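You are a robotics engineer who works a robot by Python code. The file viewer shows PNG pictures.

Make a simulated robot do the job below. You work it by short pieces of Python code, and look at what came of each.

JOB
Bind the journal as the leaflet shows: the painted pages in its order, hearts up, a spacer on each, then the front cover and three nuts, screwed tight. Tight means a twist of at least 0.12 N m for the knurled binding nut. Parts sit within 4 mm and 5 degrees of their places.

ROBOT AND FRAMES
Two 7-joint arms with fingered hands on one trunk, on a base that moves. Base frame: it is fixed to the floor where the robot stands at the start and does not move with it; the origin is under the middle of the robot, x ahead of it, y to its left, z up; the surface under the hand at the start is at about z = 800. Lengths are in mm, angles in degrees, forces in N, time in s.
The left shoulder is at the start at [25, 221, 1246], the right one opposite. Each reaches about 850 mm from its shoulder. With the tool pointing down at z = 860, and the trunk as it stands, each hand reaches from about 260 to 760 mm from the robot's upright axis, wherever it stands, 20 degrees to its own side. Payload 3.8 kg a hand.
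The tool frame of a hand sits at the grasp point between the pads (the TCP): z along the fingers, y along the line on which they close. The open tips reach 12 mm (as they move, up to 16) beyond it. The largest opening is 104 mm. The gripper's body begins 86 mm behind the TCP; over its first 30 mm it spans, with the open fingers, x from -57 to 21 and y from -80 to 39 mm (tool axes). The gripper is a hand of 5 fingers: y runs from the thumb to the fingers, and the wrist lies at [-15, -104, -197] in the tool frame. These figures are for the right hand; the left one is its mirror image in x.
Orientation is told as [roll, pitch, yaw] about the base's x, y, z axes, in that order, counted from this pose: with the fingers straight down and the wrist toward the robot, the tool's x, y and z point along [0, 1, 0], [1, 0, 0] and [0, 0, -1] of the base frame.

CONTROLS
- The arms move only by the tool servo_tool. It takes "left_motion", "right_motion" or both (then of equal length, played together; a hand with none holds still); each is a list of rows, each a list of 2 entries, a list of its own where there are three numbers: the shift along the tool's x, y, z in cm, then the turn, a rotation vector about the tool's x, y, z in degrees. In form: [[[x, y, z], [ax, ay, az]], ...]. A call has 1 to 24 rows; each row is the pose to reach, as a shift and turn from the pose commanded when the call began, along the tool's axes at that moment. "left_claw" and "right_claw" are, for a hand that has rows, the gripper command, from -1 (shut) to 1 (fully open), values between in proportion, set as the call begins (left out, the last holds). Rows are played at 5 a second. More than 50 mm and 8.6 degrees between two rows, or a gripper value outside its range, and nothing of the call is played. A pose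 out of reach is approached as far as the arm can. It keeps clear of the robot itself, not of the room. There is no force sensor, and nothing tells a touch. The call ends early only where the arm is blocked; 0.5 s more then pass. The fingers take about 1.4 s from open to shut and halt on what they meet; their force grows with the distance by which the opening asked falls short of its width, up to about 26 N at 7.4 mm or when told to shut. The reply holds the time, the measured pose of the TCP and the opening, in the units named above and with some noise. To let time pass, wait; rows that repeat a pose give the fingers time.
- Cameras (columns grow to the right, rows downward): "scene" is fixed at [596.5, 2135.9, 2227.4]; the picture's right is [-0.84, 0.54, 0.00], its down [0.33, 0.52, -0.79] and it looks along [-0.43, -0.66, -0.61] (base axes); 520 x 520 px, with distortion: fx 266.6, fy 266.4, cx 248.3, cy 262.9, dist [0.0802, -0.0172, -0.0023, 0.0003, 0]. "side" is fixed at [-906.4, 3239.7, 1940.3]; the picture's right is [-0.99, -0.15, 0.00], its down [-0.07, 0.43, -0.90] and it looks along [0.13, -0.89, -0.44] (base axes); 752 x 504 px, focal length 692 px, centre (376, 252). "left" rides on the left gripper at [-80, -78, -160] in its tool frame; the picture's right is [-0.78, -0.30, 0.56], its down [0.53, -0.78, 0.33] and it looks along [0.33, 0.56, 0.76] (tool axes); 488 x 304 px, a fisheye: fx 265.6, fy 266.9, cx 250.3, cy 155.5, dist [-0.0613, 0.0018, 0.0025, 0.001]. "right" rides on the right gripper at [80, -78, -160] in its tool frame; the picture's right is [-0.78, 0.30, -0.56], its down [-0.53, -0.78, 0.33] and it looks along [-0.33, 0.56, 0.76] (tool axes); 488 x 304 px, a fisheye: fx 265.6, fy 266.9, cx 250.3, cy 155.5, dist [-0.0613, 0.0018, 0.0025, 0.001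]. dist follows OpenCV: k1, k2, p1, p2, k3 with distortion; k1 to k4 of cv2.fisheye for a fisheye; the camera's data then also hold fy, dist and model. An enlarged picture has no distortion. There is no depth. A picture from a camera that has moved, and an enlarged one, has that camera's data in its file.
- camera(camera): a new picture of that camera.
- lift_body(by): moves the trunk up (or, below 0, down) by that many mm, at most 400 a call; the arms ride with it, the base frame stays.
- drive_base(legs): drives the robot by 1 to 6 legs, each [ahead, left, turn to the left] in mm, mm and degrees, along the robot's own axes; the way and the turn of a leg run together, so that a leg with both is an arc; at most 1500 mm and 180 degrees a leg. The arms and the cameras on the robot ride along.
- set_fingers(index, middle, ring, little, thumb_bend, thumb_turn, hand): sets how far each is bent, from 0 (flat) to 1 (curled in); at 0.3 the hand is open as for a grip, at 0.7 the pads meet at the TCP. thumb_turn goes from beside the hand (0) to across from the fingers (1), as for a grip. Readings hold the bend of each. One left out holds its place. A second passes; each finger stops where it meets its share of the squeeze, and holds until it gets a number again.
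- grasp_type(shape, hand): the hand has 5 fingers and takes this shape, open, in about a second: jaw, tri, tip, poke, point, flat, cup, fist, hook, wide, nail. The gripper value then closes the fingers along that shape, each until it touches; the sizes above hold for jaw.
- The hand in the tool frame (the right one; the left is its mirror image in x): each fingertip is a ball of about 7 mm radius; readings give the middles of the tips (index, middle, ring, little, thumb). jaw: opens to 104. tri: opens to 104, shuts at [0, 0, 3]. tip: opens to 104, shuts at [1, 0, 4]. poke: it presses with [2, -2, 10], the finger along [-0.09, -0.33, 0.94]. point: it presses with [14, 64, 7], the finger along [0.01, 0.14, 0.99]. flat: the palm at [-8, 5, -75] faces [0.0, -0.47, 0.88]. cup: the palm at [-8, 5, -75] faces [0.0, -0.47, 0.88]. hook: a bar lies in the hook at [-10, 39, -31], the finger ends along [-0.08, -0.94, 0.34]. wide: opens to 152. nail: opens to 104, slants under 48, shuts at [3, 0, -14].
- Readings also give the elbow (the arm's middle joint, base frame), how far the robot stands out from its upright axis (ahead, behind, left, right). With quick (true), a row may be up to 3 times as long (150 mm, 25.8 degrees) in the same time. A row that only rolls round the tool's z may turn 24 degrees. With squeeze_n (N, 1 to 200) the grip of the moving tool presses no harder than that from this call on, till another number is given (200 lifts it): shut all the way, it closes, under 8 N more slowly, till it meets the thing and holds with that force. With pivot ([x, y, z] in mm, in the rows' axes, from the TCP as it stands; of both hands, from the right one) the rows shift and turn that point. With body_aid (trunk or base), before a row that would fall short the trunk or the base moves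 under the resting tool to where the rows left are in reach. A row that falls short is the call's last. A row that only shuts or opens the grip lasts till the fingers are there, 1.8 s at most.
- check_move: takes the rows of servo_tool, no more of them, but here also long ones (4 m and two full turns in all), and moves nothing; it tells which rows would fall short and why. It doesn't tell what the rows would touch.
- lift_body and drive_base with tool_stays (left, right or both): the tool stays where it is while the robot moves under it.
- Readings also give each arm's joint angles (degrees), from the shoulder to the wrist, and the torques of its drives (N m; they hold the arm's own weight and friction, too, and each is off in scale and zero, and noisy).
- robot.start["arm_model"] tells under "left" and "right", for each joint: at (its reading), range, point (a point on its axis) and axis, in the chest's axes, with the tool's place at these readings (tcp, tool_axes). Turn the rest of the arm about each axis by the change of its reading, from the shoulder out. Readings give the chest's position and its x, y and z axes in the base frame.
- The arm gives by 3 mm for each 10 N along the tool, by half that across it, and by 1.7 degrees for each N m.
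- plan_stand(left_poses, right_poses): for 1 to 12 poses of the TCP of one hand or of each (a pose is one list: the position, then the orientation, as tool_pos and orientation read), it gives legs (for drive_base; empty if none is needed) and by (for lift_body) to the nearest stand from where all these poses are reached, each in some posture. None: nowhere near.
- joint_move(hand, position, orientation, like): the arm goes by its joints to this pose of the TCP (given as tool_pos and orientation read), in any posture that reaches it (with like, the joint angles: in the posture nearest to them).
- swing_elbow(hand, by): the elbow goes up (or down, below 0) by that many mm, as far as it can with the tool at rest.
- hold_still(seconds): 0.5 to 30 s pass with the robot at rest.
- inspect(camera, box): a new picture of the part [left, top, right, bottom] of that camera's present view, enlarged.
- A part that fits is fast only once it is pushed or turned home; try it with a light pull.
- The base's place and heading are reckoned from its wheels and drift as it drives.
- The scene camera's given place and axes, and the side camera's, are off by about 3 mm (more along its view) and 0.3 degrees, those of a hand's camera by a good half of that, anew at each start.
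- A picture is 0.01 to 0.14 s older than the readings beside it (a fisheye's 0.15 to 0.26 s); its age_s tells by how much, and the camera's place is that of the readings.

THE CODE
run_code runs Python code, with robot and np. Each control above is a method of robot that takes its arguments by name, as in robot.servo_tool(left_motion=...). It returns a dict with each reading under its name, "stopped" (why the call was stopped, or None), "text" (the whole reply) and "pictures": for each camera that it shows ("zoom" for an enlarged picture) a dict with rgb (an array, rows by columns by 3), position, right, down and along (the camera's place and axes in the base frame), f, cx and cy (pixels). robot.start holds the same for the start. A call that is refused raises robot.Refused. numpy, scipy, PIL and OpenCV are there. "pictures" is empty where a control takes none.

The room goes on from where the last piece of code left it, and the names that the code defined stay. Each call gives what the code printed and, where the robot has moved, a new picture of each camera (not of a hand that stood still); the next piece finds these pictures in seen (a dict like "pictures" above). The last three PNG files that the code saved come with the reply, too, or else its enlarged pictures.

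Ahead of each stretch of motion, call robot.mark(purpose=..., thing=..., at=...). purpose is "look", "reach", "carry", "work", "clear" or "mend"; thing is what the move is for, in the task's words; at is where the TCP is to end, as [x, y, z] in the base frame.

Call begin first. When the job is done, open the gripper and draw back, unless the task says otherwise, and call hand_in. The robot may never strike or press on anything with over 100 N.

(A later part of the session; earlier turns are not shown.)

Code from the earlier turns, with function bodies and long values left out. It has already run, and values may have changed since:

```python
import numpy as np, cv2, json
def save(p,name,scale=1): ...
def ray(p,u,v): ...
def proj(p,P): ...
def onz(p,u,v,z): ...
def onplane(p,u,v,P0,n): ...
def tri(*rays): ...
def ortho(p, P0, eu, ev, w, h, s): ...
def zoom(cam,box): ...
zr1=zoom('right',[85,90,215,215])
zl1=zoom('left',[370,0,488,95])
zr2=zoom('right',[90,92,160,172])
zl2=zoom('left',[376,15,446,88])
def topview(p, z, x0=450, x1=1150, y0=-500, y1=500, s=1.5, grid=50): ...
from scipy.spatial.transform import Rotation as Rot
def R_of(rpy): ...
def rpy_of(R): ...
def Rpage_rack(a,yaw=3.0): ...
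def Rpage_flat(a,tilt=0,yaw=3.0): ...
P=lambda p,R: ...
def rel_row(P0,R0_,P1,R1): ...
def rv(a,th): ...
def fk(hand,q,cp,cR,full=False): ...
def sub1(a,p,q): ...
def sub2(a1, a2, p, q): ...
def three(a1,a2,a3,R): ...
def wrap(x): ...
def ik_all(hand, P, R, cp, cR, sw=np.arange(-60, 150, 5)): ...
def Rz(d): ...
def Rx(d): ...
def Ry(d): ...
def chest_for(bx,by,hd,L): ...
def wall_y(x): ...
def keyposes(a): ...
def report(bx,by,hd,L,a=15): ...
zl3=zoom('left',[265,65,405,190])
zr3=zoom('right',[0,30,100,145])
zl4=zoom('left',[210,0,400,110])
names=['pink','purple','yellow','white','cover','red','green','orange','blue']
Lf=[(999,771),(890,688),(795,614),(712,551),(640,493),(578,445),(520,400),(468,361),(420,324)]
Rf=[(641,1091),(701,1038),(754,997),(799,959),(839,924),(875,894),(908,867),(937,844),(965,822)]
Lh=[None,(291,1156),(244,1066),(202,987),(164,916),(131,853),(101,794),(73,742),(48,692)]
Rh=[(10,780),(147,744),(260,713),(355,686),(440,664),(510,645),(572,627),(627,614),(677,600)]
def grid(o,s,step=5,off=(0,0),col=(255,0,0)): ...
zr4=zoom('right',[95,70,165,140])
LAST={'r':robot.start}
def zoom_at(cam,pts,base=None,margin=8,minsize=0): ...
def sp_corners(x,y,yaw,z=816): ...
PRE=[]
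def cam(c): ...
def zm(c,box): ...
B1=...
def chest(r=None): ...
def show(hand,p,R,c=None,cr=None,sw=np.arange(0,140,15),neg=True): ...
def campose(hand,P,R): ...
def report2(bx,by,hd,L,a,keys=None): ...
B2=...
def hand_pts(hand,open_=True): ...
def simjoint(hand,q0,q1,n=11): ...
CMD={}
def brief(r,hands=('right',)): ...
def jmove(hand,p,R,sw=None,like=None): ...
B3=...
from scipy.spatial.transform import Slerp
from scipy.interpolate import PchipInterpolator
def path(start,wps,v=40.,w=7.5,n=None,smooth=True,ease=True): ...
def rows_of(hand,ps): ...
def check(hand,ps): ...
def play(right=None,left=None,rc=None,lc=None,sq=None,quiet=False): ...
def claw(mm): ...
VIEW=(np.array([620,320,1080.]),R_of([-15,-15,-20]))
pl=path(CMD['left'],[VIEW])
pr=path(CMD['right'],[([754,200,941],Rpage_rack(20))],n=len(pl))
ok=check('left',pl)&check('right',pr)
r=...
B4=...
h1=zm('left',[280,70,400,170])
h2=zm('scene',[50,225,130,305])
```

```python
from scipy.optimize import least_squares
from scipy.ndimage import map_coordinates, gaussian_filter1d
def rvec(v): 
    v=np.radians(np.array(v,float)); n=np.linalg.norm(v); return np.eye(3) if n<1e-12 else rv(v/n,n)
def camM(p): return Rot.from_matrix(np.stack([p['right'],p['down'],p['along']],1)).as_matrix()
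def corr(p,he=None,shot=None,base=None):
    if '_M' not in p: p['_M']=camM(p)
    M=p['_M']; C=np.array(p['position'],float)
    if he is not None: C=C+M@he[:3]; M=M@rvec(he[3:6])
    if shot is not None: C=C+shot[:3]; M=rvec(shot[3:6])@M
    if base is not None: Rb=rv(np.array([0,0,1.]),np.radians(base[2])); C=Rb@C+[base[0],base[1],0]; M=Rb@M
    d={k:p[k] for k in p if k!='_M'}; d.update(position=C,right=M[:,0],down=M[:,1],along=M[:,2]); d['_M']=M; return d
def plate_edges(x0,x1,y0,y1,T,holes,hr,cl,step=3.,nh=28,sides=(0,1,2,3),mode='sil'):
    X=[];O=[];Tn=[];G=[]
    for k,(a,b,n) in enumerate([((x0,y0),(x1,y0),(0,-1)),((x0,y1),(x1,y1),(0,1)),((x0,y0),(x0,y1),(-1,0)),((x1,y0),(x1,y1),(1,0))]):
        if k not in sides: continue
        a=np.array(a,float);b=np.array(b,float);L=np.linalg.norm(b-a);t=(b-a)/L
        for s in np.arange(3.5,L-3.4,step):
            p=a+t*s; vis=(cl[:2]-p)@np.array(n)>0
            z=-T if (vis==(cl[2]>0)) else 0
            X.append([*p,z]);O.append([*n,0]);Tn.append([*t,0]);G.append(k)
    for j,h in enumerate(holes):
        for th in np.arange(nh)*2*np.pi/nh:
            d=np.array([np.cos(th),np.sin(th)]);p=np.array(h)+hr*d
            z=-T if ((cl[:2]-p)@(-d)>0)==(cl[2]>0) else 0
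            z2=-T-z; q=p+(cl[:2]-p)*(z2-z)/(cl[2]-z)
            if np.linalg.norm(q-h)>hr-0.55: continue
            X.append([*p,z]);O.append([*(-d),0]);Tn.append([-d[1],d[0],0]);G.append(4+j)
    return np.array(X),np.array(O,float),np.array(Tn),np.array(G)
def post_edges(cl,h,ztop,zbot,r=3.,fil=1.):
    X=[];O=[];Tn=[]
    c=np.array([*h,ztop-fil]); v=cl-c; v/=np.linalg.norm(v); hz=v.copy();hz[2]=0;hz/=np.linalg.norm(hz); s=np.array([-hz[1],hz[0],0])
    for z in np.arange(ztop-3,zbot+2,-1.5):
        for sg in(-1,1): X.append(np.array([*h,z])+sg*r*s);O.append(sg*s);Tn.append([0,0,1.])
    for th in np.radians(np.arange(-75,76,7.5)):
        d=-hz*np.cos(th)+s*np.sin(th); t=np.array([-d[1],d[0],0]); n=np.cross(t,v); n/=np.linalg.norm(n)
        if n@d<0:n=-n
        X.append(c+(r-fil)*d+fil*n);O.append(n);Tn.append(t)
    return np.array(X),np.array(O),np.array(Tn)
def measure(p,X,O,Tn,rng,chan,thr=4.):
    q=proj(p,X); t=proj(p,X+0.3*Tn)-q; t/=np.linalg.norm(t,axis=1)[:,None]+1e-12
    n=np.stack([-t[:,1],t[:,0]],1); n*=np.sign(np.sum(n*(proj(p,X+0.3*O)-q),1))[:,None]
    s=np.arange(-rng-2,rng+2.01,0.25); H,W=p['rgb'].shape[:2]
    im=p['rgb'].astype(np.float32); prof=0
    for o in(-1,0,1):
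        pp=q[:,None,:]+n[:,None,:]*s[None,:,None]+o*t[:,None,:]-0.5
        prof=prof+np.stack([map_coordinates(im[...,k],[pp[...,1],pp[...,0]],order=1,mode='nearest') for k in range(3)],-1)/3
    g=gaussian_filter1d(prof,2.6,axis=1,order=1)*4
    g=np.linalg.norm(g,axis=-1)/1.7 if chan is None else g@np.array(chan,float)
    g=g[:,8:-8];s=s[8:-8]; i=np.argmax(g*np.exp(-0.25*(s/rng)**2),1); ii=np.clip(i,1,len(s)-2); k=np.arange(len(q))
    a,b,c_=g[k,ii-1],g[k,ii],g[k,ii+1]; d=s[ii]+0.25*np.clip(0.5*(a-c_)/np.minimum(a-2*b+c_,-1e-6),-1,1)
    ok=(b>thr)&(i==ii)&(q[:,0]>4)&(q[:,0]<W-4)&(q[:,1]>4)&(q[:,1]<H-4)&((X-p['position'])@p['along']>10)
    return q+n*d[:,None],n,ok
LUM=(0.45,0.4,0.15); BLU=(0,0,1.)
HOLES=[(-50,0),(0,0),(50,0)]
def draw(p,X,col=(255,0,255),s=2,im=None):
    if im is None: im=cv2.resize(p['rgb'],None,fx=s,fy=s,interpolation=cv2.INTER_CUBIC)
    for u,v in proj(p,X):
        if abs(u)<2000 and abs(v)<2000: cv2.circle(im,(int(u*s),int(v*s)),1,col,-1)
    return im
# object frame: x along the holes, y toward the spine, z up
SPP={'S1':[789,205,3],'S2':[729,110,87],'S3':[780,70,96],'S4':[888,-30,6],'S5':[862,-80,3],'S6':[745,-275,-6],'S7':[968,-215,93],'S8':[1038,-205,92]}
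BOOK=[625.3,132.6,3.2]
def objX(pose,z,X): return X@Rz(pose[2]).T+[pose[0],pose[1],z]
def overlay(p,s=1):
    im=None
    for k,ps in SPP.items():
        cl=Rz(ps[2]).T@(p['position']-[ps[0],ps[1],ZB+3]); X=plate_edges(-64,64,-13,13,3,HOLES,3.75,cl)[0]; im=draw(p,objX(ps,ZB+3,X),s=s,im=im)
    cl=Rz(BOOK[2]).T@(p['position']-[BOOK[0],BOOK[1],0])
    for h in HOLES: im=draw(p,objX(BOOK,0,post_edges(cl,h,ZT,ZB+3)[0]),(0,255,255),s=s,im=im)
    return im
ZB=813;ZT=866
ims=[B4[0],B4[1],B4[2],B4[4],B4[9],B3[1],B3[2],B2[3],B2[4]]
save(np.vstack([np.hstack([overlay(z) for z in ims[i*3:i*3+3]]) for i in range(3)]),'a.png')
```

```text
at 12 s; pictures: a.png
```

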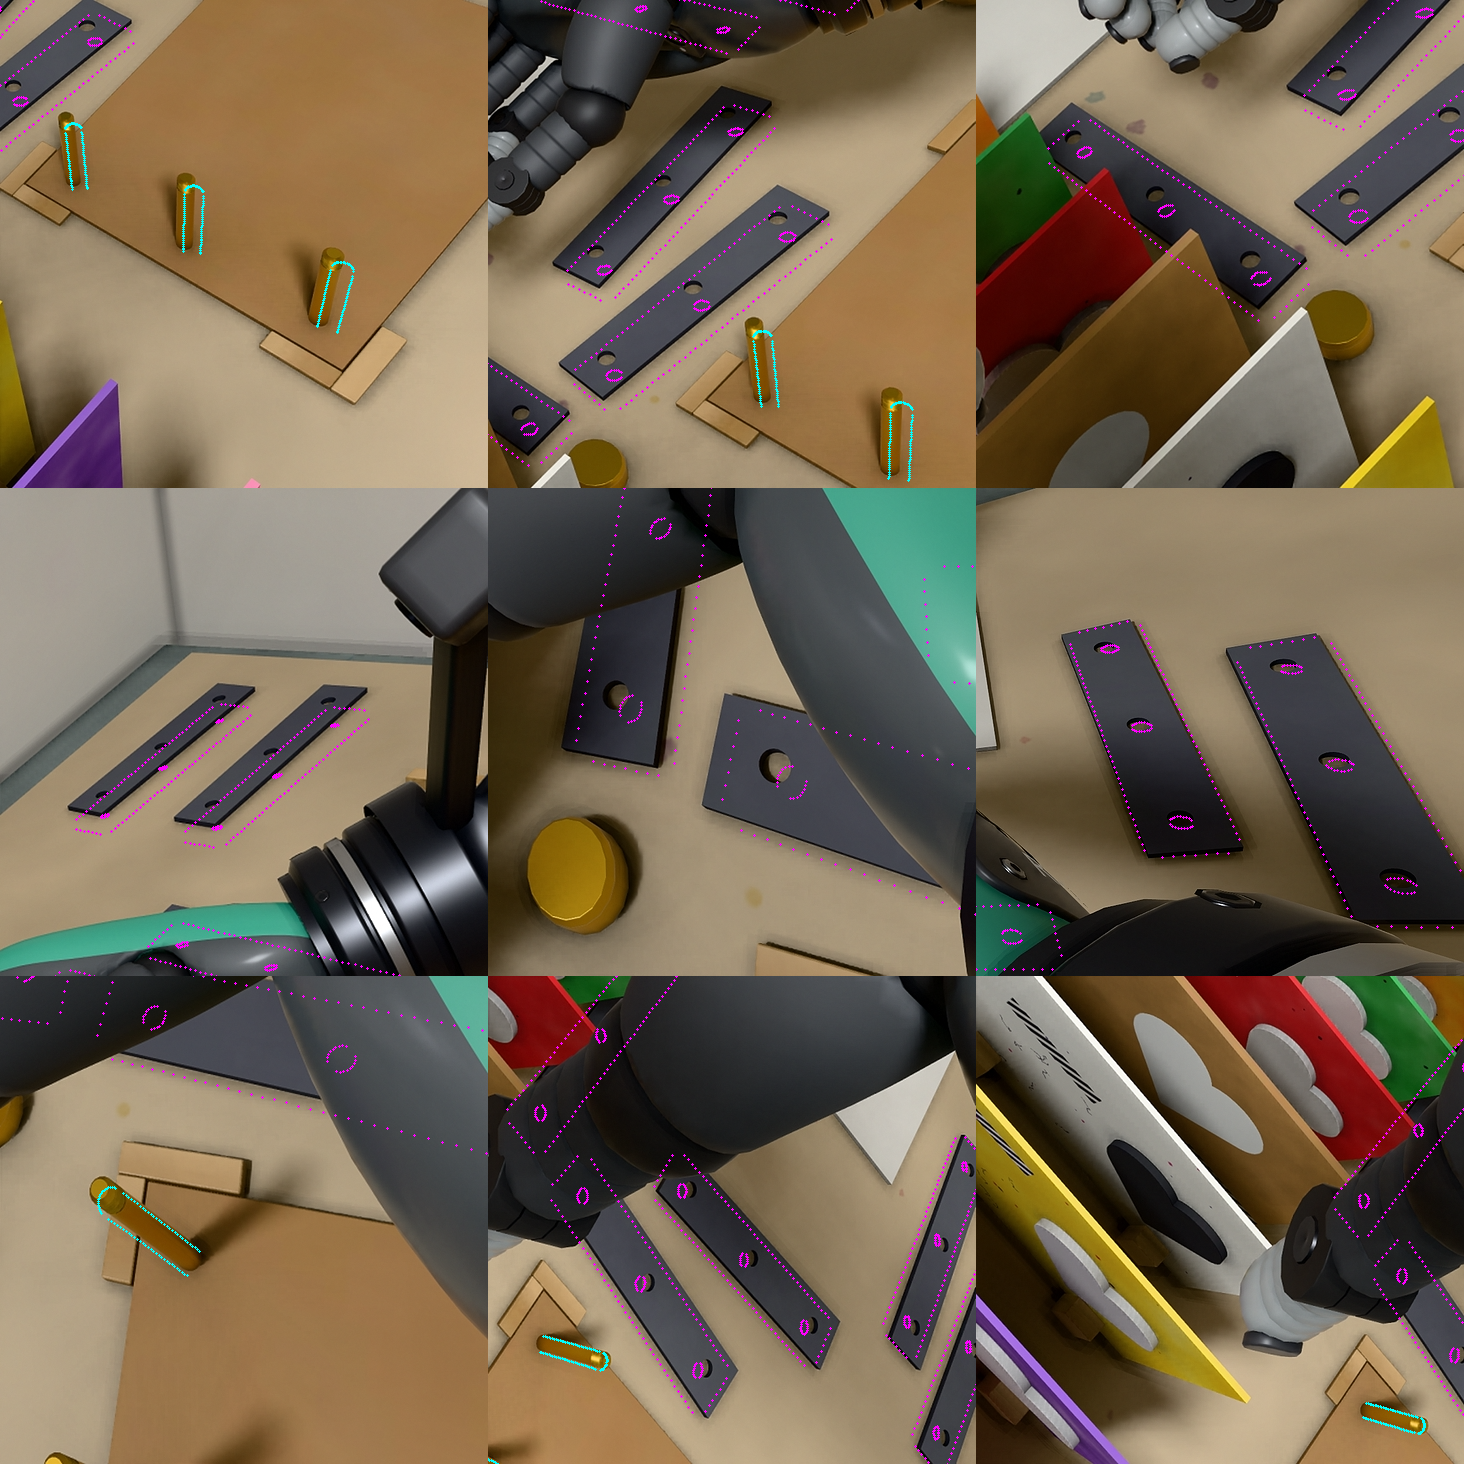

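```python
OBS=[]
def ob(p,stand,s,lst):
    p['stand']=stand
    for k,j,u,v in lst: OBS.append((p,k,j,u/s,v/s))
ob(B4[0],2,1,[('P',1,66,117),('P',0,185,179),('P',-1,332,255),('S2',0,13,87),('S2',-1,87,26)])
ob(B4[1],2,1,[('S2',1,119,358),('S2',0,205,287),('S2',-1,290,218),('S3',1,108,252),('S3',0,174,181),('S3',-1,239,113),('S1',-1,33,412)])
ob(B4[2],2,1,[('S1',-1,274,260),('S1',0,179,194),('S1',1,98,137)])
ob(B4[4],2,1,[('S8',1,102,306),('S8',0,161,258),('S8',-1,219,210),('S7',1,211,316),('S7',0,270,264),('S7',-1,328,213)])
ob(B4[9],2,1,[('S1',-1,129,207),('S2',1,287,278)])
ob(B3[1],2,1,[('S4',1,128,159),('S4',0,162,236),('S4',-1,203,330),('S5',1,307,177),('S5',0,357,271),('S5',-1,422,390)])
ob(B3[2],2,1,[('P',1,99,213)])
ob(B2[3],2,1,[('S2',0,160,306),('S2',-1,218,392),('S3',1,203,213),('S3',0,265,282),('S3',-1,324,349),('S4',-1,426,351),('S4',0,456,269),('S5',-1,457,461),('P',1,116,383)])
ob(B2[4],2,1,[('P',1,445,447)])
ob(B1[0],1,1,[('P',0,257,341),('P',-1,146,481),('S2',1,354,77),('S3',1,471,80)])
ob(B1[1],1,1,[('S1',-1,189,256),('S1',0,268,174),('S1',1,337,103),('S2',1,240,355),('S3',1,367,359)])
ob(B1[6],1,1,[('S5',-1,244,346),('S5',0,287,252),('S5',1,326,167),('S4',-1,211,220)])
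ob(zr1,0,2.5,[('P',-1,343,549),('P',0,479,362),('P',1,596,199),('S2',1,593,94),('S2',0,765,219),('S2',-1,927,336),('S3',1,819,87),('S3',0,985,186),('S3',-1,1137,278)])
ob(zl2,0,2.5,[('P',-1,689,698),('P',0,445,567),('P',1,238,457),('S2',0,203,445),('S2',-1,446,271),('S3',1,32,390),('S3',0,231,213),('S3',-1,441,25)])
ob(zl1,0,2.5,[('S4',1,249,729),('S4',0,301,737),('S4',-1,361,746),('S5',1,343,674),('S5',0,402,681),('S5',-1,468,690),('S7',1,414,550),('S7',0,486,480),('S7',-1,562,405),('S8',1,330,557),('S8',0,395,494),('S8',-1,466,425),('S6',1,897,359),('S6',0,1003,363),('S6',-1,1128,365)])
ob(PRE[4][1],0,1,[('S4',1,193,14),('S4',0,163,111),('S4',-1,130,215),('S5',1,284,146),('S5',0,251,244),('S5',-1,216,350)])
def sid(p): return (p['cam'],)+tuple(np.round(p['position'],1))
class Par:
    def __init__(s): s.v={};s.m={};s.s={}
    def add(s,k,v,sig,mean=None):
        if k in s.v: return
        v=np.atleast_1d(np.array(v,float)); s.v[k]=v.copy(); s.m[k]=v.copy() if mean is None else np.array(mean,float); s.s[k]=np.ones_like(v)*sig
    def solve(s,fun,keys=None,**kw):
        keys=list(s.v) if keys is None else keys; ix=np.cumsum([0]+[len(s.v[k]) for k in keys])
        def f(x):
            for i,k in enumerate(keys): s.v[k]=x[ix[i]:ix[i+1]]
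            return np.concatenate([fun()]+[(s.v[k]-s.m[k])/s.s[k] for k in keys])
        o=least_squares(f,np.concatenate([s.v[k] for k in keys]),x_scale='jac',**kw); f(o.x.copy())
        try:
            sd=np.sqrt(np.diag(np.linalg.inv(o.jac.T@o.jac))); s.sd={k:sd[ix[i]:ix[i+1]] for i,k in enumerate(keys)}
        except Exception: pass
        return o
Q=Par()
for c_ in('left','right'): Q.add('he'+c_,np.zeros(6),[1.7]*3+[0.17]*3)
Q.add('base0',[0,0,0],[5,5,.5]);Q.add('base1',[0,0,0],[3,3,.3])
for k in SPP: Q.add(k,SPP[k],100)
Q.add('P',BOOK,100);Q.add('z',[816,866],30);Q.add('sp',[50],2)
def addshot(p): Q.add(sid(p),np.zeros(6),[.7]*3+[.06]*3)
for o in OBS: addshot(o[0])
def CC(p): return corr(p,Q.v['he'+p['cam']],Q.v.get(sid(p)),Q.v.get('base%d'%p.get('stand',2)))
def fun():
    cache={};out=[]
    for p,k,j,u,v in OBS:
        if id(p) not in cache: cache[id(p)]=CC(p)
        X=objX(Q.v[k],Q.v['z'][int(k=='P')],np.array([[j*Q.v['sp'][0],0,0]]))
        out.append((proj(cache[id(p)],X)[0]-[u,v])/0.7)
    return np.concatenate(out)
o=Q.solve(fun); print(np.std(fun())*0.7,np.abs(fun()).max()*.7)
for k in Q.v: print(k,Q.v[k],Q.sd[k])
```

```text
0.400419209221136 1.0510622129833678
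heleft [-0.37  1.13  0.13 -0.21 -0.08 -0.03] [1.2  0.95 1.   0.09 0.09 0.09]
heright [ 0.06 -1.08 -1.31  0.2  -0.01  0.  ] [0.99 1.16 0.92 0.07 0.09 0.09]
base0 [ 1.23  1.35 -0.07] [0.97 1.13 0.07]
base1 [ 0.45 -0.85 -0.14] [1.   1.27 0.08]
S1 [791.86 208.07   3.83] [1.76 0.79 0.18]
S2 [732.52 112.08  87.74] [1.63 0.86 0.18]
S3 [784.39  71.81  96.21] [1.8  0.95 0.18]
S4 [889.1  -29.5    6.86] [2.17 1.26 0.15]
S5 [863.94 -79.3    3.92] [2.11 1.41 0.13]
S6 [ 754.44 -274.07   -6.93] [2.09 2.2  0.4 ]
S7 [ 975.91 -216.69   93.39] [2.72 2.03 0.35]
S8 [1043.1  -206.56   91.25] [2.99 2.05 0.41]
P [628.14 134.99   3.44] [1.36 0.84 0.15]
z [818.73 867.58] [1.22 1.03]
sp [49.87] [0.2]
('left', np.float64(496.7), np.float64(327.7), np.float64(1230.3)) [-0.08 -0.07 -0.82  0.13  0.1   0.03] [0.63 0.64 0.62 0.05 0.05 0.05]
('right', np.float64(682.5), np.float64(73.7), np.float64(1070.0)) [-0.12 -0.4   0.14 -0.01  0.   -0.  ] [0.52 0.55 0.64 0.06 0.06 0.06]
('right', np.float64(629.3), np.float64(3.2), np.float64(1128.2)) [-0.27  0.1   0.04  0.   -0.01  0.02] [0.48 0.56 0.6  0.06 0.05 0.05]
('right', np.float64(535.7), np.float64(380.5), np.float64(1269.6)) [ 0.42  0.38  0.11  0.02  0.   -0.02] [0.56 0.65 0.63 0.05 0.05 0.05]
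('right', np.float64(530.4), np.float64(287.7), np.float64(1270.8)) [ 0.02 -0.05 -0.52  0.01  0.02 -0.  ] [0.68 0.68 0.57 0.05 0.05 0.06]
('right', np.float64(419.3), np.float64(74.7), np.float64(1268.0)) [-0.12 -0.02  0.33 -0.03 -0.04  0.02] [0.64 0.66 0.61 0.05 0.05 0.05]
('left', np.float64(359.5), np.float64(327.0), np.float64(1209.1)) [ 0.15  0.05  0.73 -0.08 -0.12 -0.02] [0.64 0.66 0.63 0.05 0.05 0.05]
at 12 s; pictures: none, as the robot has not moved
```

```python
Q.add('spd',[128,26,3,3.75],[3,2,1,.5]); Q.add('pr',[3.],.5)
def sp_model(cl,step=4.,nh=20):
    L,W,T,hr=Q.v['spd']; s=Q.v['sp'][0]
    return plate_edges(-L/2,L/2,-W/2,W/2,T,[(-s,0),(0,0),(s,0)],hr,cl,step,nh)
EO=[]
def collect(p,k,rng=3,js=(-1,0,1)):
    pc=CC(p); ps=Q.v[k]
    if k!='P':
        z=Q.v['z'][0]; cl=Rz(ps[2]).T@(pc['position']-[ps[0],ps[1],z]); X,O,T,G=sp_model(cl); R=Rz(ps[2])
        m,n,ok=measure(pc,objX(ps,z,X),O@R.T,T@R.T,rng,LUM,10)
        L,W,Tt,hr=Q.v['spd']
        # derivative of the points by L,W,T,hr,spacing
        D=np.zeros((len(X),3,5)); D[:,0,0]=np.where((G==2)|(G==3),X[:,0]/L,0); D[:,1,1]=np.where(G<2,X[:,1]/W,0); D[:,2,2]=X[:,2]/Tt
        D[:,:,3]=np.where((G>3)[:,None],-O,0); D[:,0,4]=np.where(G>3,G-5,0)
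        d0=np.r_[Q.v['spd'],Q.v['sp']].copy()
        if ok.sum()>8: EO.append((p,k,X[ok],D[ok],d0,m[ok],n[ok]))
    else:
        z=Q.v['z'][1]; cl=Rz(ps[2]).T@(pc['position']-[ps[0],ps[1],z]); R=Rz(ps[2])
        for j in js:
            X,O,T=post_edges(cl,(j*Q.v['sp'][0],0),0,-42,Q.v['pr'][0])
            m,n,ok=measure(pc,objX(ps,z,X),O@R.T,T@R.T,rng,BLU,5)
            D=np.zeros((len(X),3,2)); D[:,:2,0]=O[:,:2]/np.linalg.norm(O[:,:2],axis=1)[:,None]; D[:,0,1]=j
            if ok.sum()>8: EO.append((p,k,X[ok],D[ok],np.r_[Q.v['pr'],Q.v['sp']].copy(),m[ok],n[ok]))
def rob(r,c=1.0): return np.sign(r)*np.sqrt(c*c*np.log1p((r/c)**2))
def funE(raw=False):
    cache={};out=[]
    for p,k,X,D,d0,m,n in EO:
        if id(p) not in cache: cache[id(p)]=CC(p)
        d=(np.r_[Q.v['spd'],Q.v['sp']] if k!='P' else np.r_[Q.v['pr'],Q.v['sp']])-d0
        r=np.sum((proj(cache[id(p)],objX(Q.v[k],Q.v['z'][int(k=='P')],X+D@d))-m)*n,1)
        out.append(r if raw else rob(r,0.5)/1.0)
    return out if raw else np.concatenate(out)
pairs=sorted({(id(o[0]),o[1]) for o in OBS}); byid={id(o[0]):o[0] for o in OBS}
for it in range(2):
    EO.clear()
    for i,k in pairs:
        if byid[i] is zl1 and k!='S6': continue
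        collect(byid[i],k,3,[o[2] for o in OBS if o[0] is byid[i] and o[1]=='P'])
    o=Q.solve(funE,max_nfev=12); r=np.concatenate(funE(True)); print(len(r),np.median(np.abs(r)))
for k in Q.v: print(k,Q.v[k],Q.sd[k])
```

```text
2958 0.09907768999131217
3032 0.11161325345294648
heleft [-0.08 -0.32 -0.65 -0.39 -0.18  0.04] [1.08 0.86 0.94 0.07 0.07 0.07]
heright [-0.41 -1.19 -1.33  0.21 -0.06 -0.01] [0.89 1.09 0.88 0.05 0.06 0.06]
base0 [ 1.66 -0.61  0.03] [0.88 1.05 0.07]
base1 [ 1.41 -1.68 -0.07] [0.92 1.13 0.07]
S1 [791.73 208.59   3.97] [1.65 0.69 0.09]
S2 [732.56 112.38  87.68] [1.52 0.79 0.09]
S3 [784.32  72.24  96.17] [1.65 0.88 0.09]
S4 [889.27 -28.77   7.03] [1.96 1.17 0.1 ]
S5 [864.   -78.49   3.91] [1.9  1.3  0.09]
S6 [ 754.33 -271.99   -6.65] [1.81 1.92 0.25]
S7 [ 974.11 -213.99   93.76] [2.3  1.82 0.18]
S8 [1040.84 -203.44   91.55] [2.51 1.82 0.22]
P [627.66 135.08   3.65] [1.29 0.75 0.09]
z [818.56 868.66] [1.08 0.92]
sp [49.79] [0.17]
('left', np.float64(496.7), np.float64(327.7), np.float64(1230.3)) [ 0.14 -0.33 -1.21  0.12  0.12  0.01] [0.61 0.63 0.58 0.05 0.05 0.05]
('right', np.float64(682.5), np.float64(73.7), np.float64(1070.0)) [-0.14 -0.64 -0.31 -0.02  0.01 -0.02] [0.5  0.53 0.58 0.06 0.06 0.05]
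('right', np.float64(629.3), np.float64(3.2), np.float64(1128.2)) [-0.61  0.31  0.17  0.01 -0.02  0.05] [0.45 0.55 0.54 0.05 0.05 0.05]
('right', np.float64(535.7), np.float64(380.5), np.float64(1269.6)) [ 0.5   0.75  0.11 -0.01 -0.04 -0.02] [0.52 0.63 0.58 0.05 0.05 0.05]
('right', np.float64(530.4), np.float64(287.7), np.float64(1270.8)) [ 0.08 -0.09 -0.7  -0.01  0.04  0.01] [0.68 0.68 0.51 0.04 0.05 0.06]
('right', np.float64(419.3), np.float64(74.7), np.float64(1268.0)) [-0.03  0.11  0.57  0.04 -0.04  0.01] [0.62 0.66 0.55 0.05 0.05 0.05]
('left', np.float64(359.5), np.float64(327.0), np.float64(1209.1)) [ 0.06 -0.12  1.37 -0.04 -0.12 -0.  ] [0.62 0.65 0.58 0.05 0.05 0.05]
spd [129.8   26.21   2.61   3.51] [0.45 0.11 0.1  0.05]
pr [2.85] [0.02]
at 12 s; pictures: none, as the robot has not moved
```

```python
for z in B1: z['stand']=1
for z in (zr1,zr2,zr3,zr4,zl1,zl2,zl3,zl4): z['stand']=0
cl_={'blue':[(B4[7],96,85),(B1[3],468,223),(B4[8],365,54)],'orange':[(B4[7],154,126),(B1[3],421,272),(B4[8],335,114)],'green':[(B4[7],222,174),(B1[3],365,320),(B4[8],302,185)],
'red':[(B4[7],295,226),(B1[3],304,380),(B4[8],263,272)],'cover':[(B4[7],377,285),(B1[3],237,447)],'white':[(B4[6],153,71),(B1[4],426,170)],'yellow':[(B4[6],219,118),(B1[4],359,234)],
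'purple':[(B4[6],301,176),(B1[4],279,311)],'pink':[(B4[6],401,245),(B1[4],186,400)]}
COR={}
for i,n in enumerate(names):
    rs=[ray(CC(p),u,v) for p,u,v in cl_[n]]+[ray(CC(zl4),Lf[i][0]/2.5,Lf[i][1]/2.5),ray(CC(zr3),Rf[i][0]/2.5,Rf[i][1]/2.5)]
    A,e=tri(*rs)
    B,e2=tri(ray(CC(zl4),Lh[i][0]/2.5,Lh[i][1]/2.5) if Lh[i] else ray(CC(zl3),66/2.5,884/2.5),ray(CC(zr3),Rh[i][0]/2.5,Rh[i][1]/2.5))
    COR[n]=A; print(n,A,e,B,np.linalg.norm(B-A).round(1),np.degrees(np.arctan2(-(B-A)[0],(B-A)[1])).round(2))
print('bottom',tri(ray(CC(zl3),1078/2.5,570/2.5),ray(CC(zr3),692/2.5,1200/2.5)))
P_,R_=CMD['right']
def toolview(p,P_,R_,x,y0=-90,y1=70,z0=-150,z1=30,s=5):
    o=ortho(p,P_+R_@np.array([x,y1,z0]),-R_[:,1],R_[:,2],y1-y0,z1-z0,s).copy()
    for y in range(y0,y1+1,10):
        for z in range(z0,z1+1,10): cv2.circle(o,((y1-y)*s,(z-z0)*s),1,(255,0,0),-1)
        cv2.putText(o,str(y),((y1-y)*s-8,12),0,0.4,(255,0,0),1)
    for z in range(z0,z1+1,10): cv2.putText(o,str(z),(0,(z-z0)*s+4),0,0.4,(255,0,0),1)
    return o
hr_=zm('right',[200,95,350,270])
save(np.hstack([toolview(CC(h1),P_,R_,3),toolview(h2,P_,R_,3)]),'a.png'); save(hr_,'b.png',2)
```

```text
pink [538.76 237.06 945.65] [0.19, 0.35, 0.08, 0.4] [527.17 415.54 945.49] 178.9 3.72
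purple [574.53 239.81 946.48] [0.46, 0.3, 0.61, 1.3] [562.96 417.96 944.84] 178.5 3.72
yellow [610.91 241.98 945.63] [0.21, 0.33, 0.23, 0.43] [598.7  419.89 945.5 ] 178.3 3.93
white [646.15 244.42 946.09] [0.26, 0.26, 0.04, 0.34] [634.37 422.2  945.91] 178.2 3.79
cover [682.45 246.85 946.7 ] [1.08, 0.54, 0.67, 0.37] [671.51 425.06 945.07] 178.5 3.51
red [718.11 249.05 945.57] [0.07, 0.24, 0.53, 0.9, 1.11] [706.69 427.26 945.17] 178.6 3.66
green [753.68 251.43 945.76] [0.85, 0.73, 0.53, 0.95, 1.05] [741.99 429.09 945.93] 178.0 3.76
orange [788.95 253.42 945.88] [0.33, 0.54, 0.4, 0.64, 0.92] [777.65 431.58 945.32] 178.5 3.63
blue [825.52 255.89 945.2 ] [0.17, 0.49, 0.56, 0.58, 0.8] [813.67 433.44 945.74] 177.9 3.82
bottom (array([540.43, 237.26, 817.54]), [1.03, 1.03])
at 12 s; pictures: a.png, b.png
```

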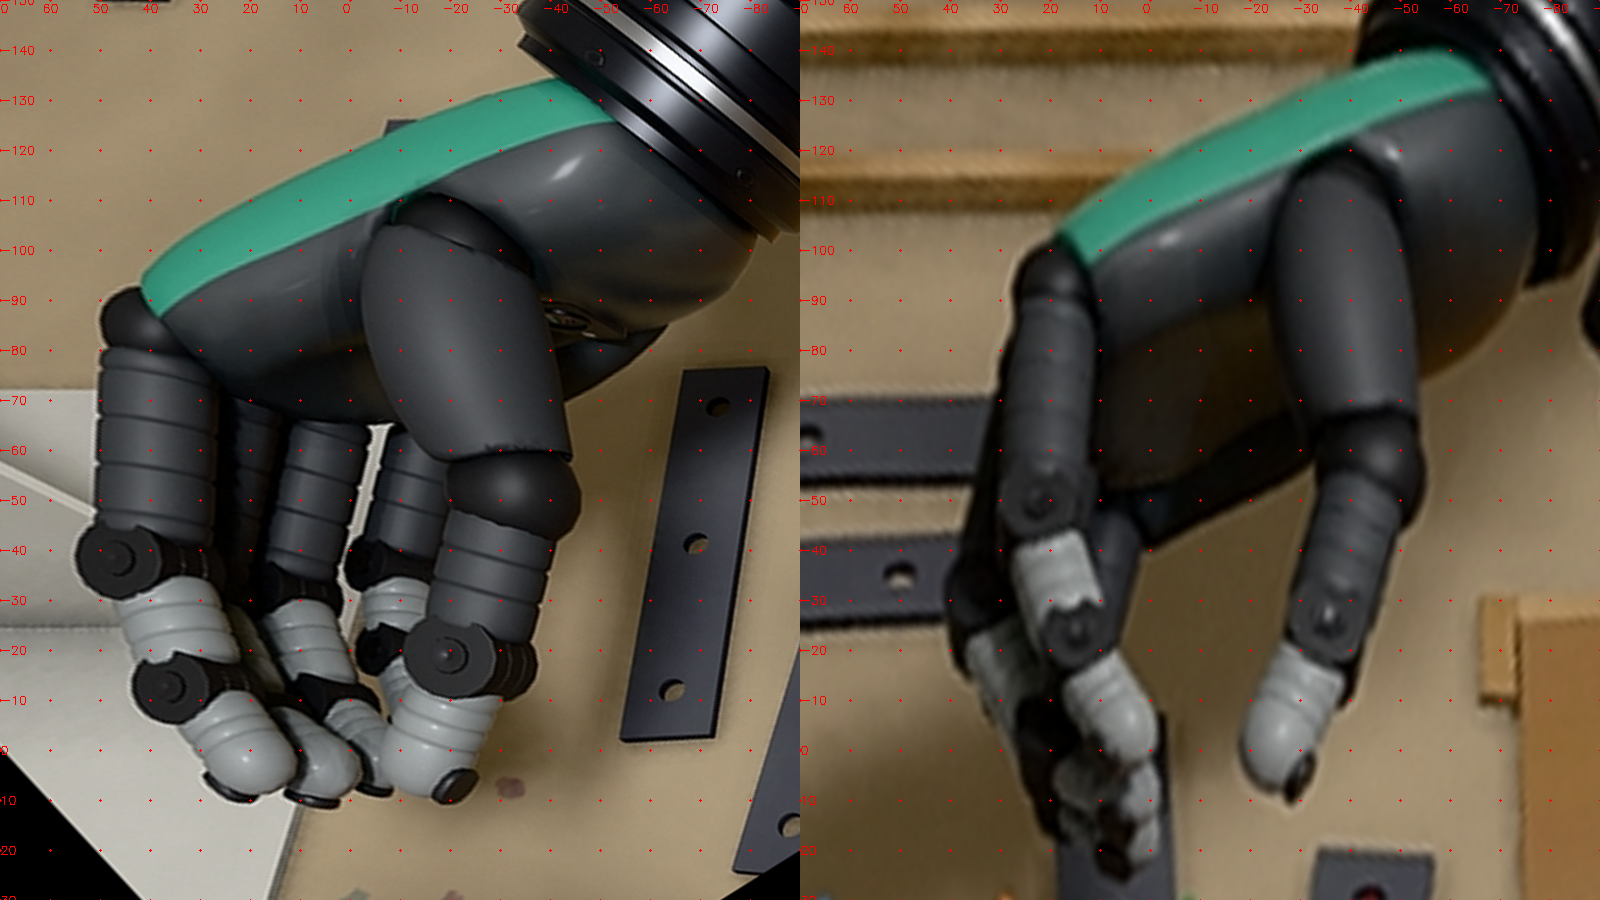

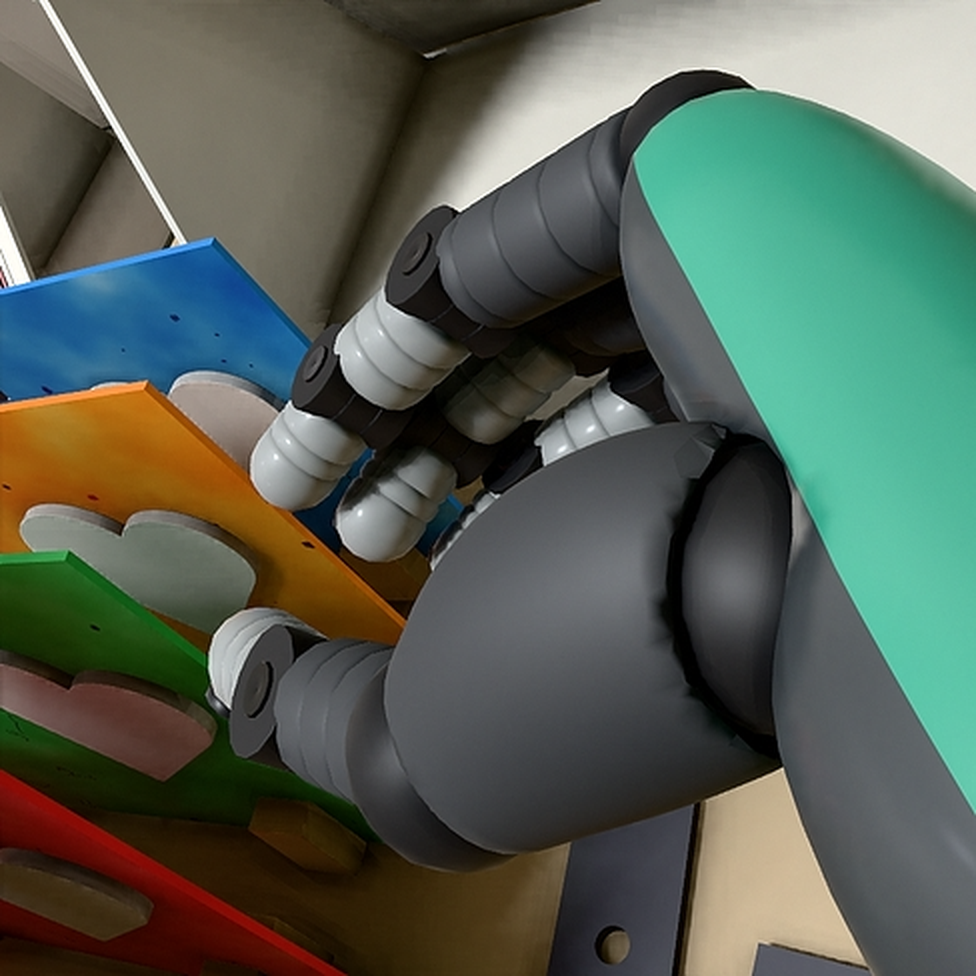

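```python
YAW=3.7; AA=20
def grip_pose(n,d=10.,dn=25.):
    G=COR[n]+Rz(YAW)@np.array([0.5,d,0]); G[2]=945.7-dn
    return G,Rpage_rack(AA,YAW)
G,RG=grip_pose('green')
pr=path(CMD['right'],[(G-RG[:,2]*28,RG),(G,RG)],v=14)
if check('right',pr):
    r=play(right=pr,rc=claw(10)); print(r['right_fingertips'])
    a=zm('left',[255,140,320,205]); b=zm('right',[190,140,290,250]); c_=zm('scene',[75,265,115,305])
    save(np.hstack([a['rgb'],b['rgb'],c_['rgb'][:488]]),'a.png')
```

```text
check 6 every row is in reach
t=14.1 stopped=None
 right: pos [752.9, 261.9, 919.3] rpy [69.9, 0.0, 3.5] open 9.3 q [8.3, 26.4, -15.5, 95.0, 61.6, -22.9, 41.3] el [404.1, -142.2, 985.3] wall 248
   err [-0.63  0.46 -1.4 ] rot [-0.1  -0.01 -0.2 ] tq [9.98, 2.88, 3.43, 8.27, 0.26, 0.83, -0.06]
 chest [174.8, 128.0, 1247.4]
[[6.2, 11.4, 4.1], [-11.4, 12.0, 3.7], [-26.8, 11.5, 0.7], [-43.1, 14.2, -11.8], [0.1, -12.5, 2.8]]
at 14 s; pictures: scene, right, side, a.png
```

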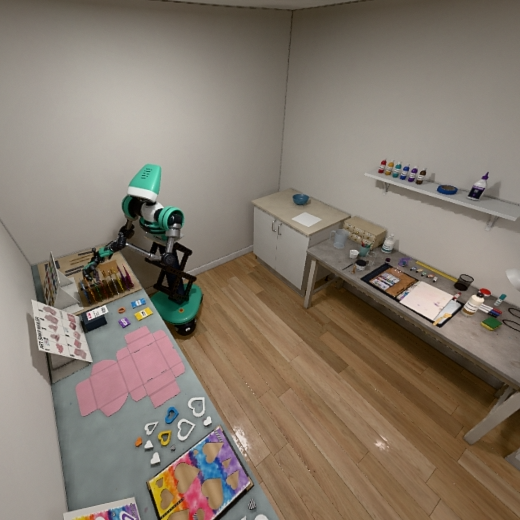

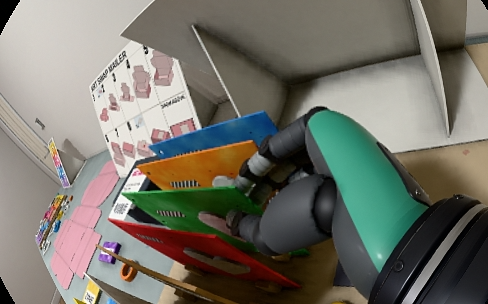

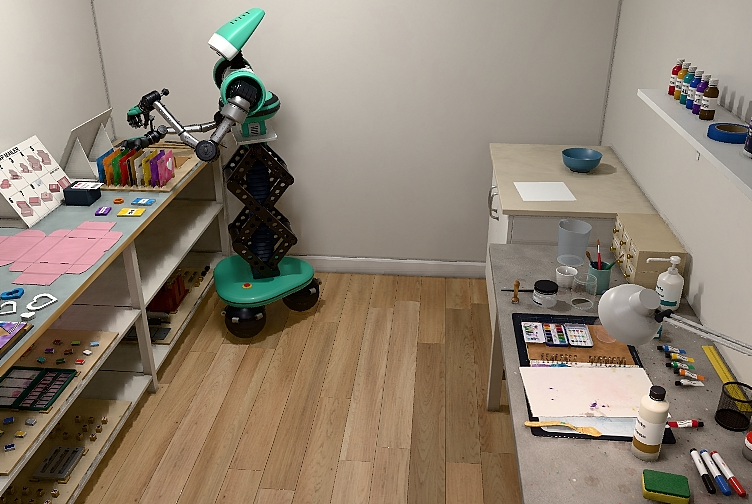

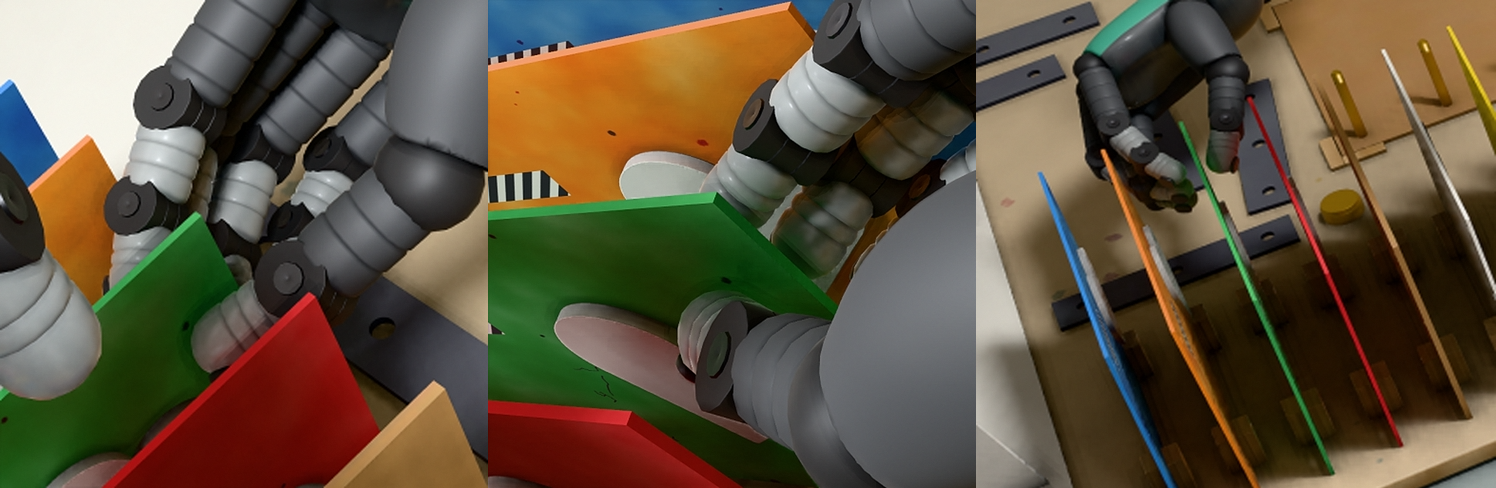

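```python
robot.mark(purpose='carry',thing='green page',at=[678,-19,850])
r=play(right=[CMD['right']],rc=-1,sq=200); print(r['right_fingertips'],r['right_bend'])
g1=zm('right',[120,150,290,270])
back=Rz(YAW)@np.array([0,-1.,0]); up=np.array([0,0,1.])
pr=path(CMD['right'],[(G+up*18,RG),(G+up*38+back*12,RG)],v=14)
r=play(right=pr); print(r['right_fingertips'])
g2=zm('right',[120,150,290,270]); c_=zm('scene',[70,255,125,310])
save(np.hstack([g1['rgb'],g2['rgb'],c_['rgb'][:488]]),'a.png')
```

```text
t=15.0 stopped=None
 right: pos [753.4, 261.8, 919.4] rpy [69.9, -0.2, 3.3] open 0.0 q [8.3, 26.4, -15.5, 95.0, 61.6, -22.9, 41.1] el [404.1, -142.2, 985.3] wall 248
   err [-0.13  0.36 -1.3 ] rot [-0.09 -0.21 -0.4 ] tq [10.27, 3.68, 1.97, 7.79, 0.53, 0.68, -0.05]
 chest [174.9, 128.2, 1247.4]
[[5.9, 4.9, 4.2], [-11.3, 4.7, 4.3], [-28.3, 5.4, 1.5], [-41.8, 2.9, -12.0], [-0.8, -7.5, 1.3]] [0.7, 0.7, 0.7, 0.71, 0.7, 1.0]
t=16.6 stopped=None
 right: pos [755.7, 248.0, 957.8] rpy [69.9, 0.0, 3.3] open 0.0 q [7.2, 27.5, -11.3, 101.4, 57.4, -28.6, 47.4] el [405.7, -151.8, 985.2] wall 239
   err [ 1.4  -1.47 -0.9 ] rot [-0.1  -0.01 -0.4 ] tq [10.71, 3.97, 3.1, 8.51, 0.41, 0.99, -0.03]
 chest [174.7, 128.2, 1247.4]
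[[8.0, 4.5, 3.3], [-11.9, 4.0, 2.3], [-26.4, 2.0, 0.3], [-42.5, 1.8, -11.5], [1.2, -6.1, 2.1]]
at 17 s; pictures: scene, right, side, a.png
```

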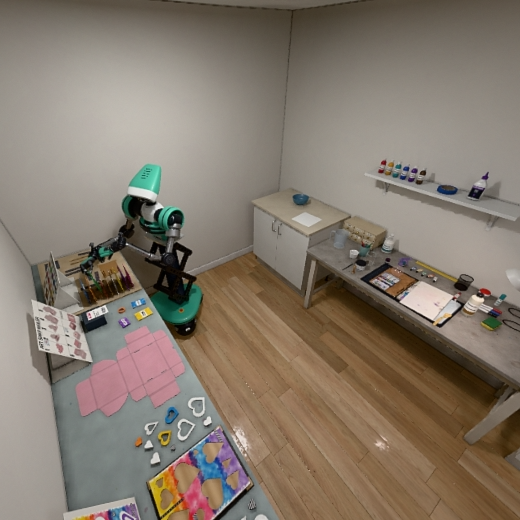

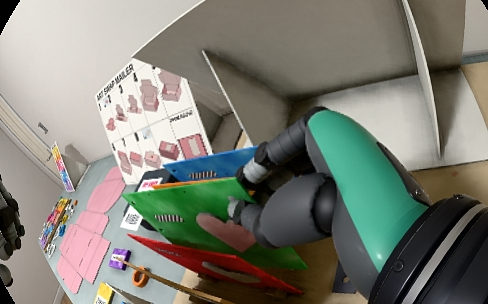

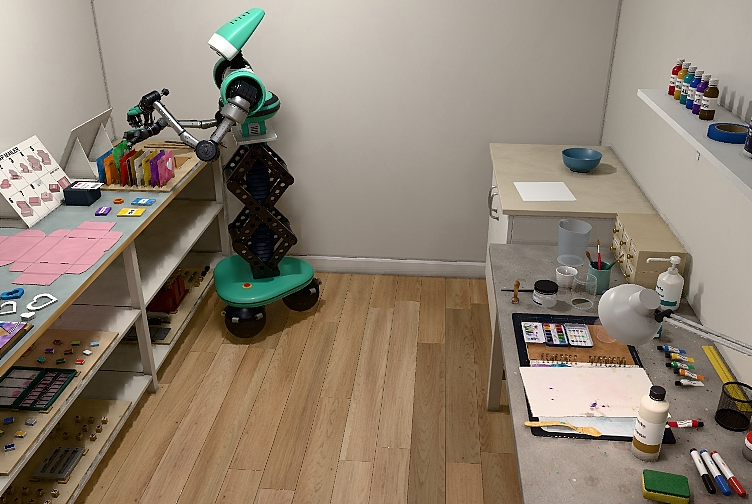

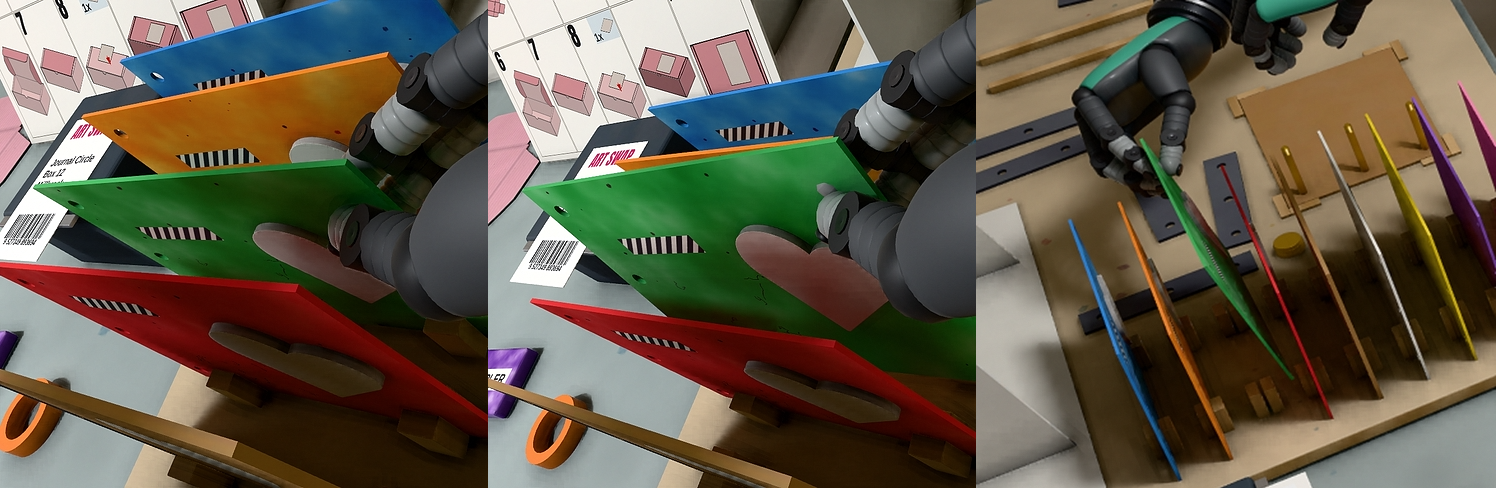

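```python
PD=dict(x=64.7,y0=-166.3,y1=12.9,T=2.0,hr=3.6,s=49.8)
def page_model(cl,step=4.,T=None):
    return plate_edges(-PD['x'],PD['x'],PD['y0'],PD['y1'],T or PD['T'],[(-PD['s'],0),(0,0),(PD['s'],0)],PD['hr'],cl,step,24)
def page_corners(): return np.array([[a*PD['x'],y,0] for a in(-1,1) for y in(PD['y0'],PD['y1'])])
def fit_pose(views,model,P0,R0_,chan=None,rngs=(12,6,3,2),prior=(10,10),mask=None,thr=5,holew=1.5,verbose=True):
    P=np.array(P0,float);R=R0_.copy()
    for rng in rngs:
        ms=[]
        for p in views:
            X,O,T,G=model(R.T@(p['position']-P))
            m,n,ok=measure(p,X@R.T+P,O@R.T,T@R.T,rng,chan,thr)
            if mask is not None: ok&=mask(p,X,X@R.T+P,G)
            ms.append((p,X[ok],m[ok],n[ok],G[ok]))
        c=max(0.4,rng/5)
        def res(x):
            Rr=rvec(x[3:])@R; return [np.sum((proj(p,X@Rr.T+P+x[:3])-m)*n,1) if len(X) else np.zeros(0) for p,X,m,n,G in ms]
        def f(x):
            return np.r_[np.concatenate([rob(r,c)*np.where(m[4]>3,holew,1) for r,m in zip(res(x),ms)])/max(1,c),(P+x[:3]-P0)/prior[0],Rot.from_matrix(rvec(x[3:])@R@R0_.T).as_rotvec(degrees=True)/prior[1]]
        o=least_squares(f,np.zeros(6)); rs=res(o.x); P=P+o.x[:3]; R=rvec(o.x[3:])@R
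    sd=np.sqrt(np.diag(np.linalg.inv(o.jac.T@o.jac)))
    if verbose: print('fit',[(int((np.abs(r)<0.7).sum()),len(r)) for r in rs],'sd',sd)
    global FITDBG; FITDBG=[(m[0],m[2],r) for m,r in zip(ms,rs)]
    return P,R
def fitpics(s=1.5):
    out=[]
    for p,m,r in FITDBG:
        im=cv2.resize(p['rgb'],None,fx=s,fy=s,interpolation=cv2.INTER_CUBIC)
        for (u,v),e in zip(m,r): cv2.circle(im,(int(u*s),int(v*s)),1,(0,255,255) if abs(e)<0.7 else (255,0,255),-1)
        out.append(im[:int(488*s),:int(488*s)])
    return out
def pose_from_pts(obs,P0,R0_):
    def f(x): return np.concatenate([(proj(p,rvec(x[3:])@R0_@np.array(X,float)+P0+x[:3])[0]-[u,v]) for p,X,u,v in obs]+[x*0.01])
    o=least_squares(f,np.zeros(6)); print('pts rms',np.std(o.fun)); return P0+o.x[:3],rvec(o.x[3:])@R0_
l1=zm('left',[170,120,330,290])
save(np.hstack([l1['rgb'],g2['rgb']]),'a.png',2)
```

```text
at 17 s; pictures: a.png
```

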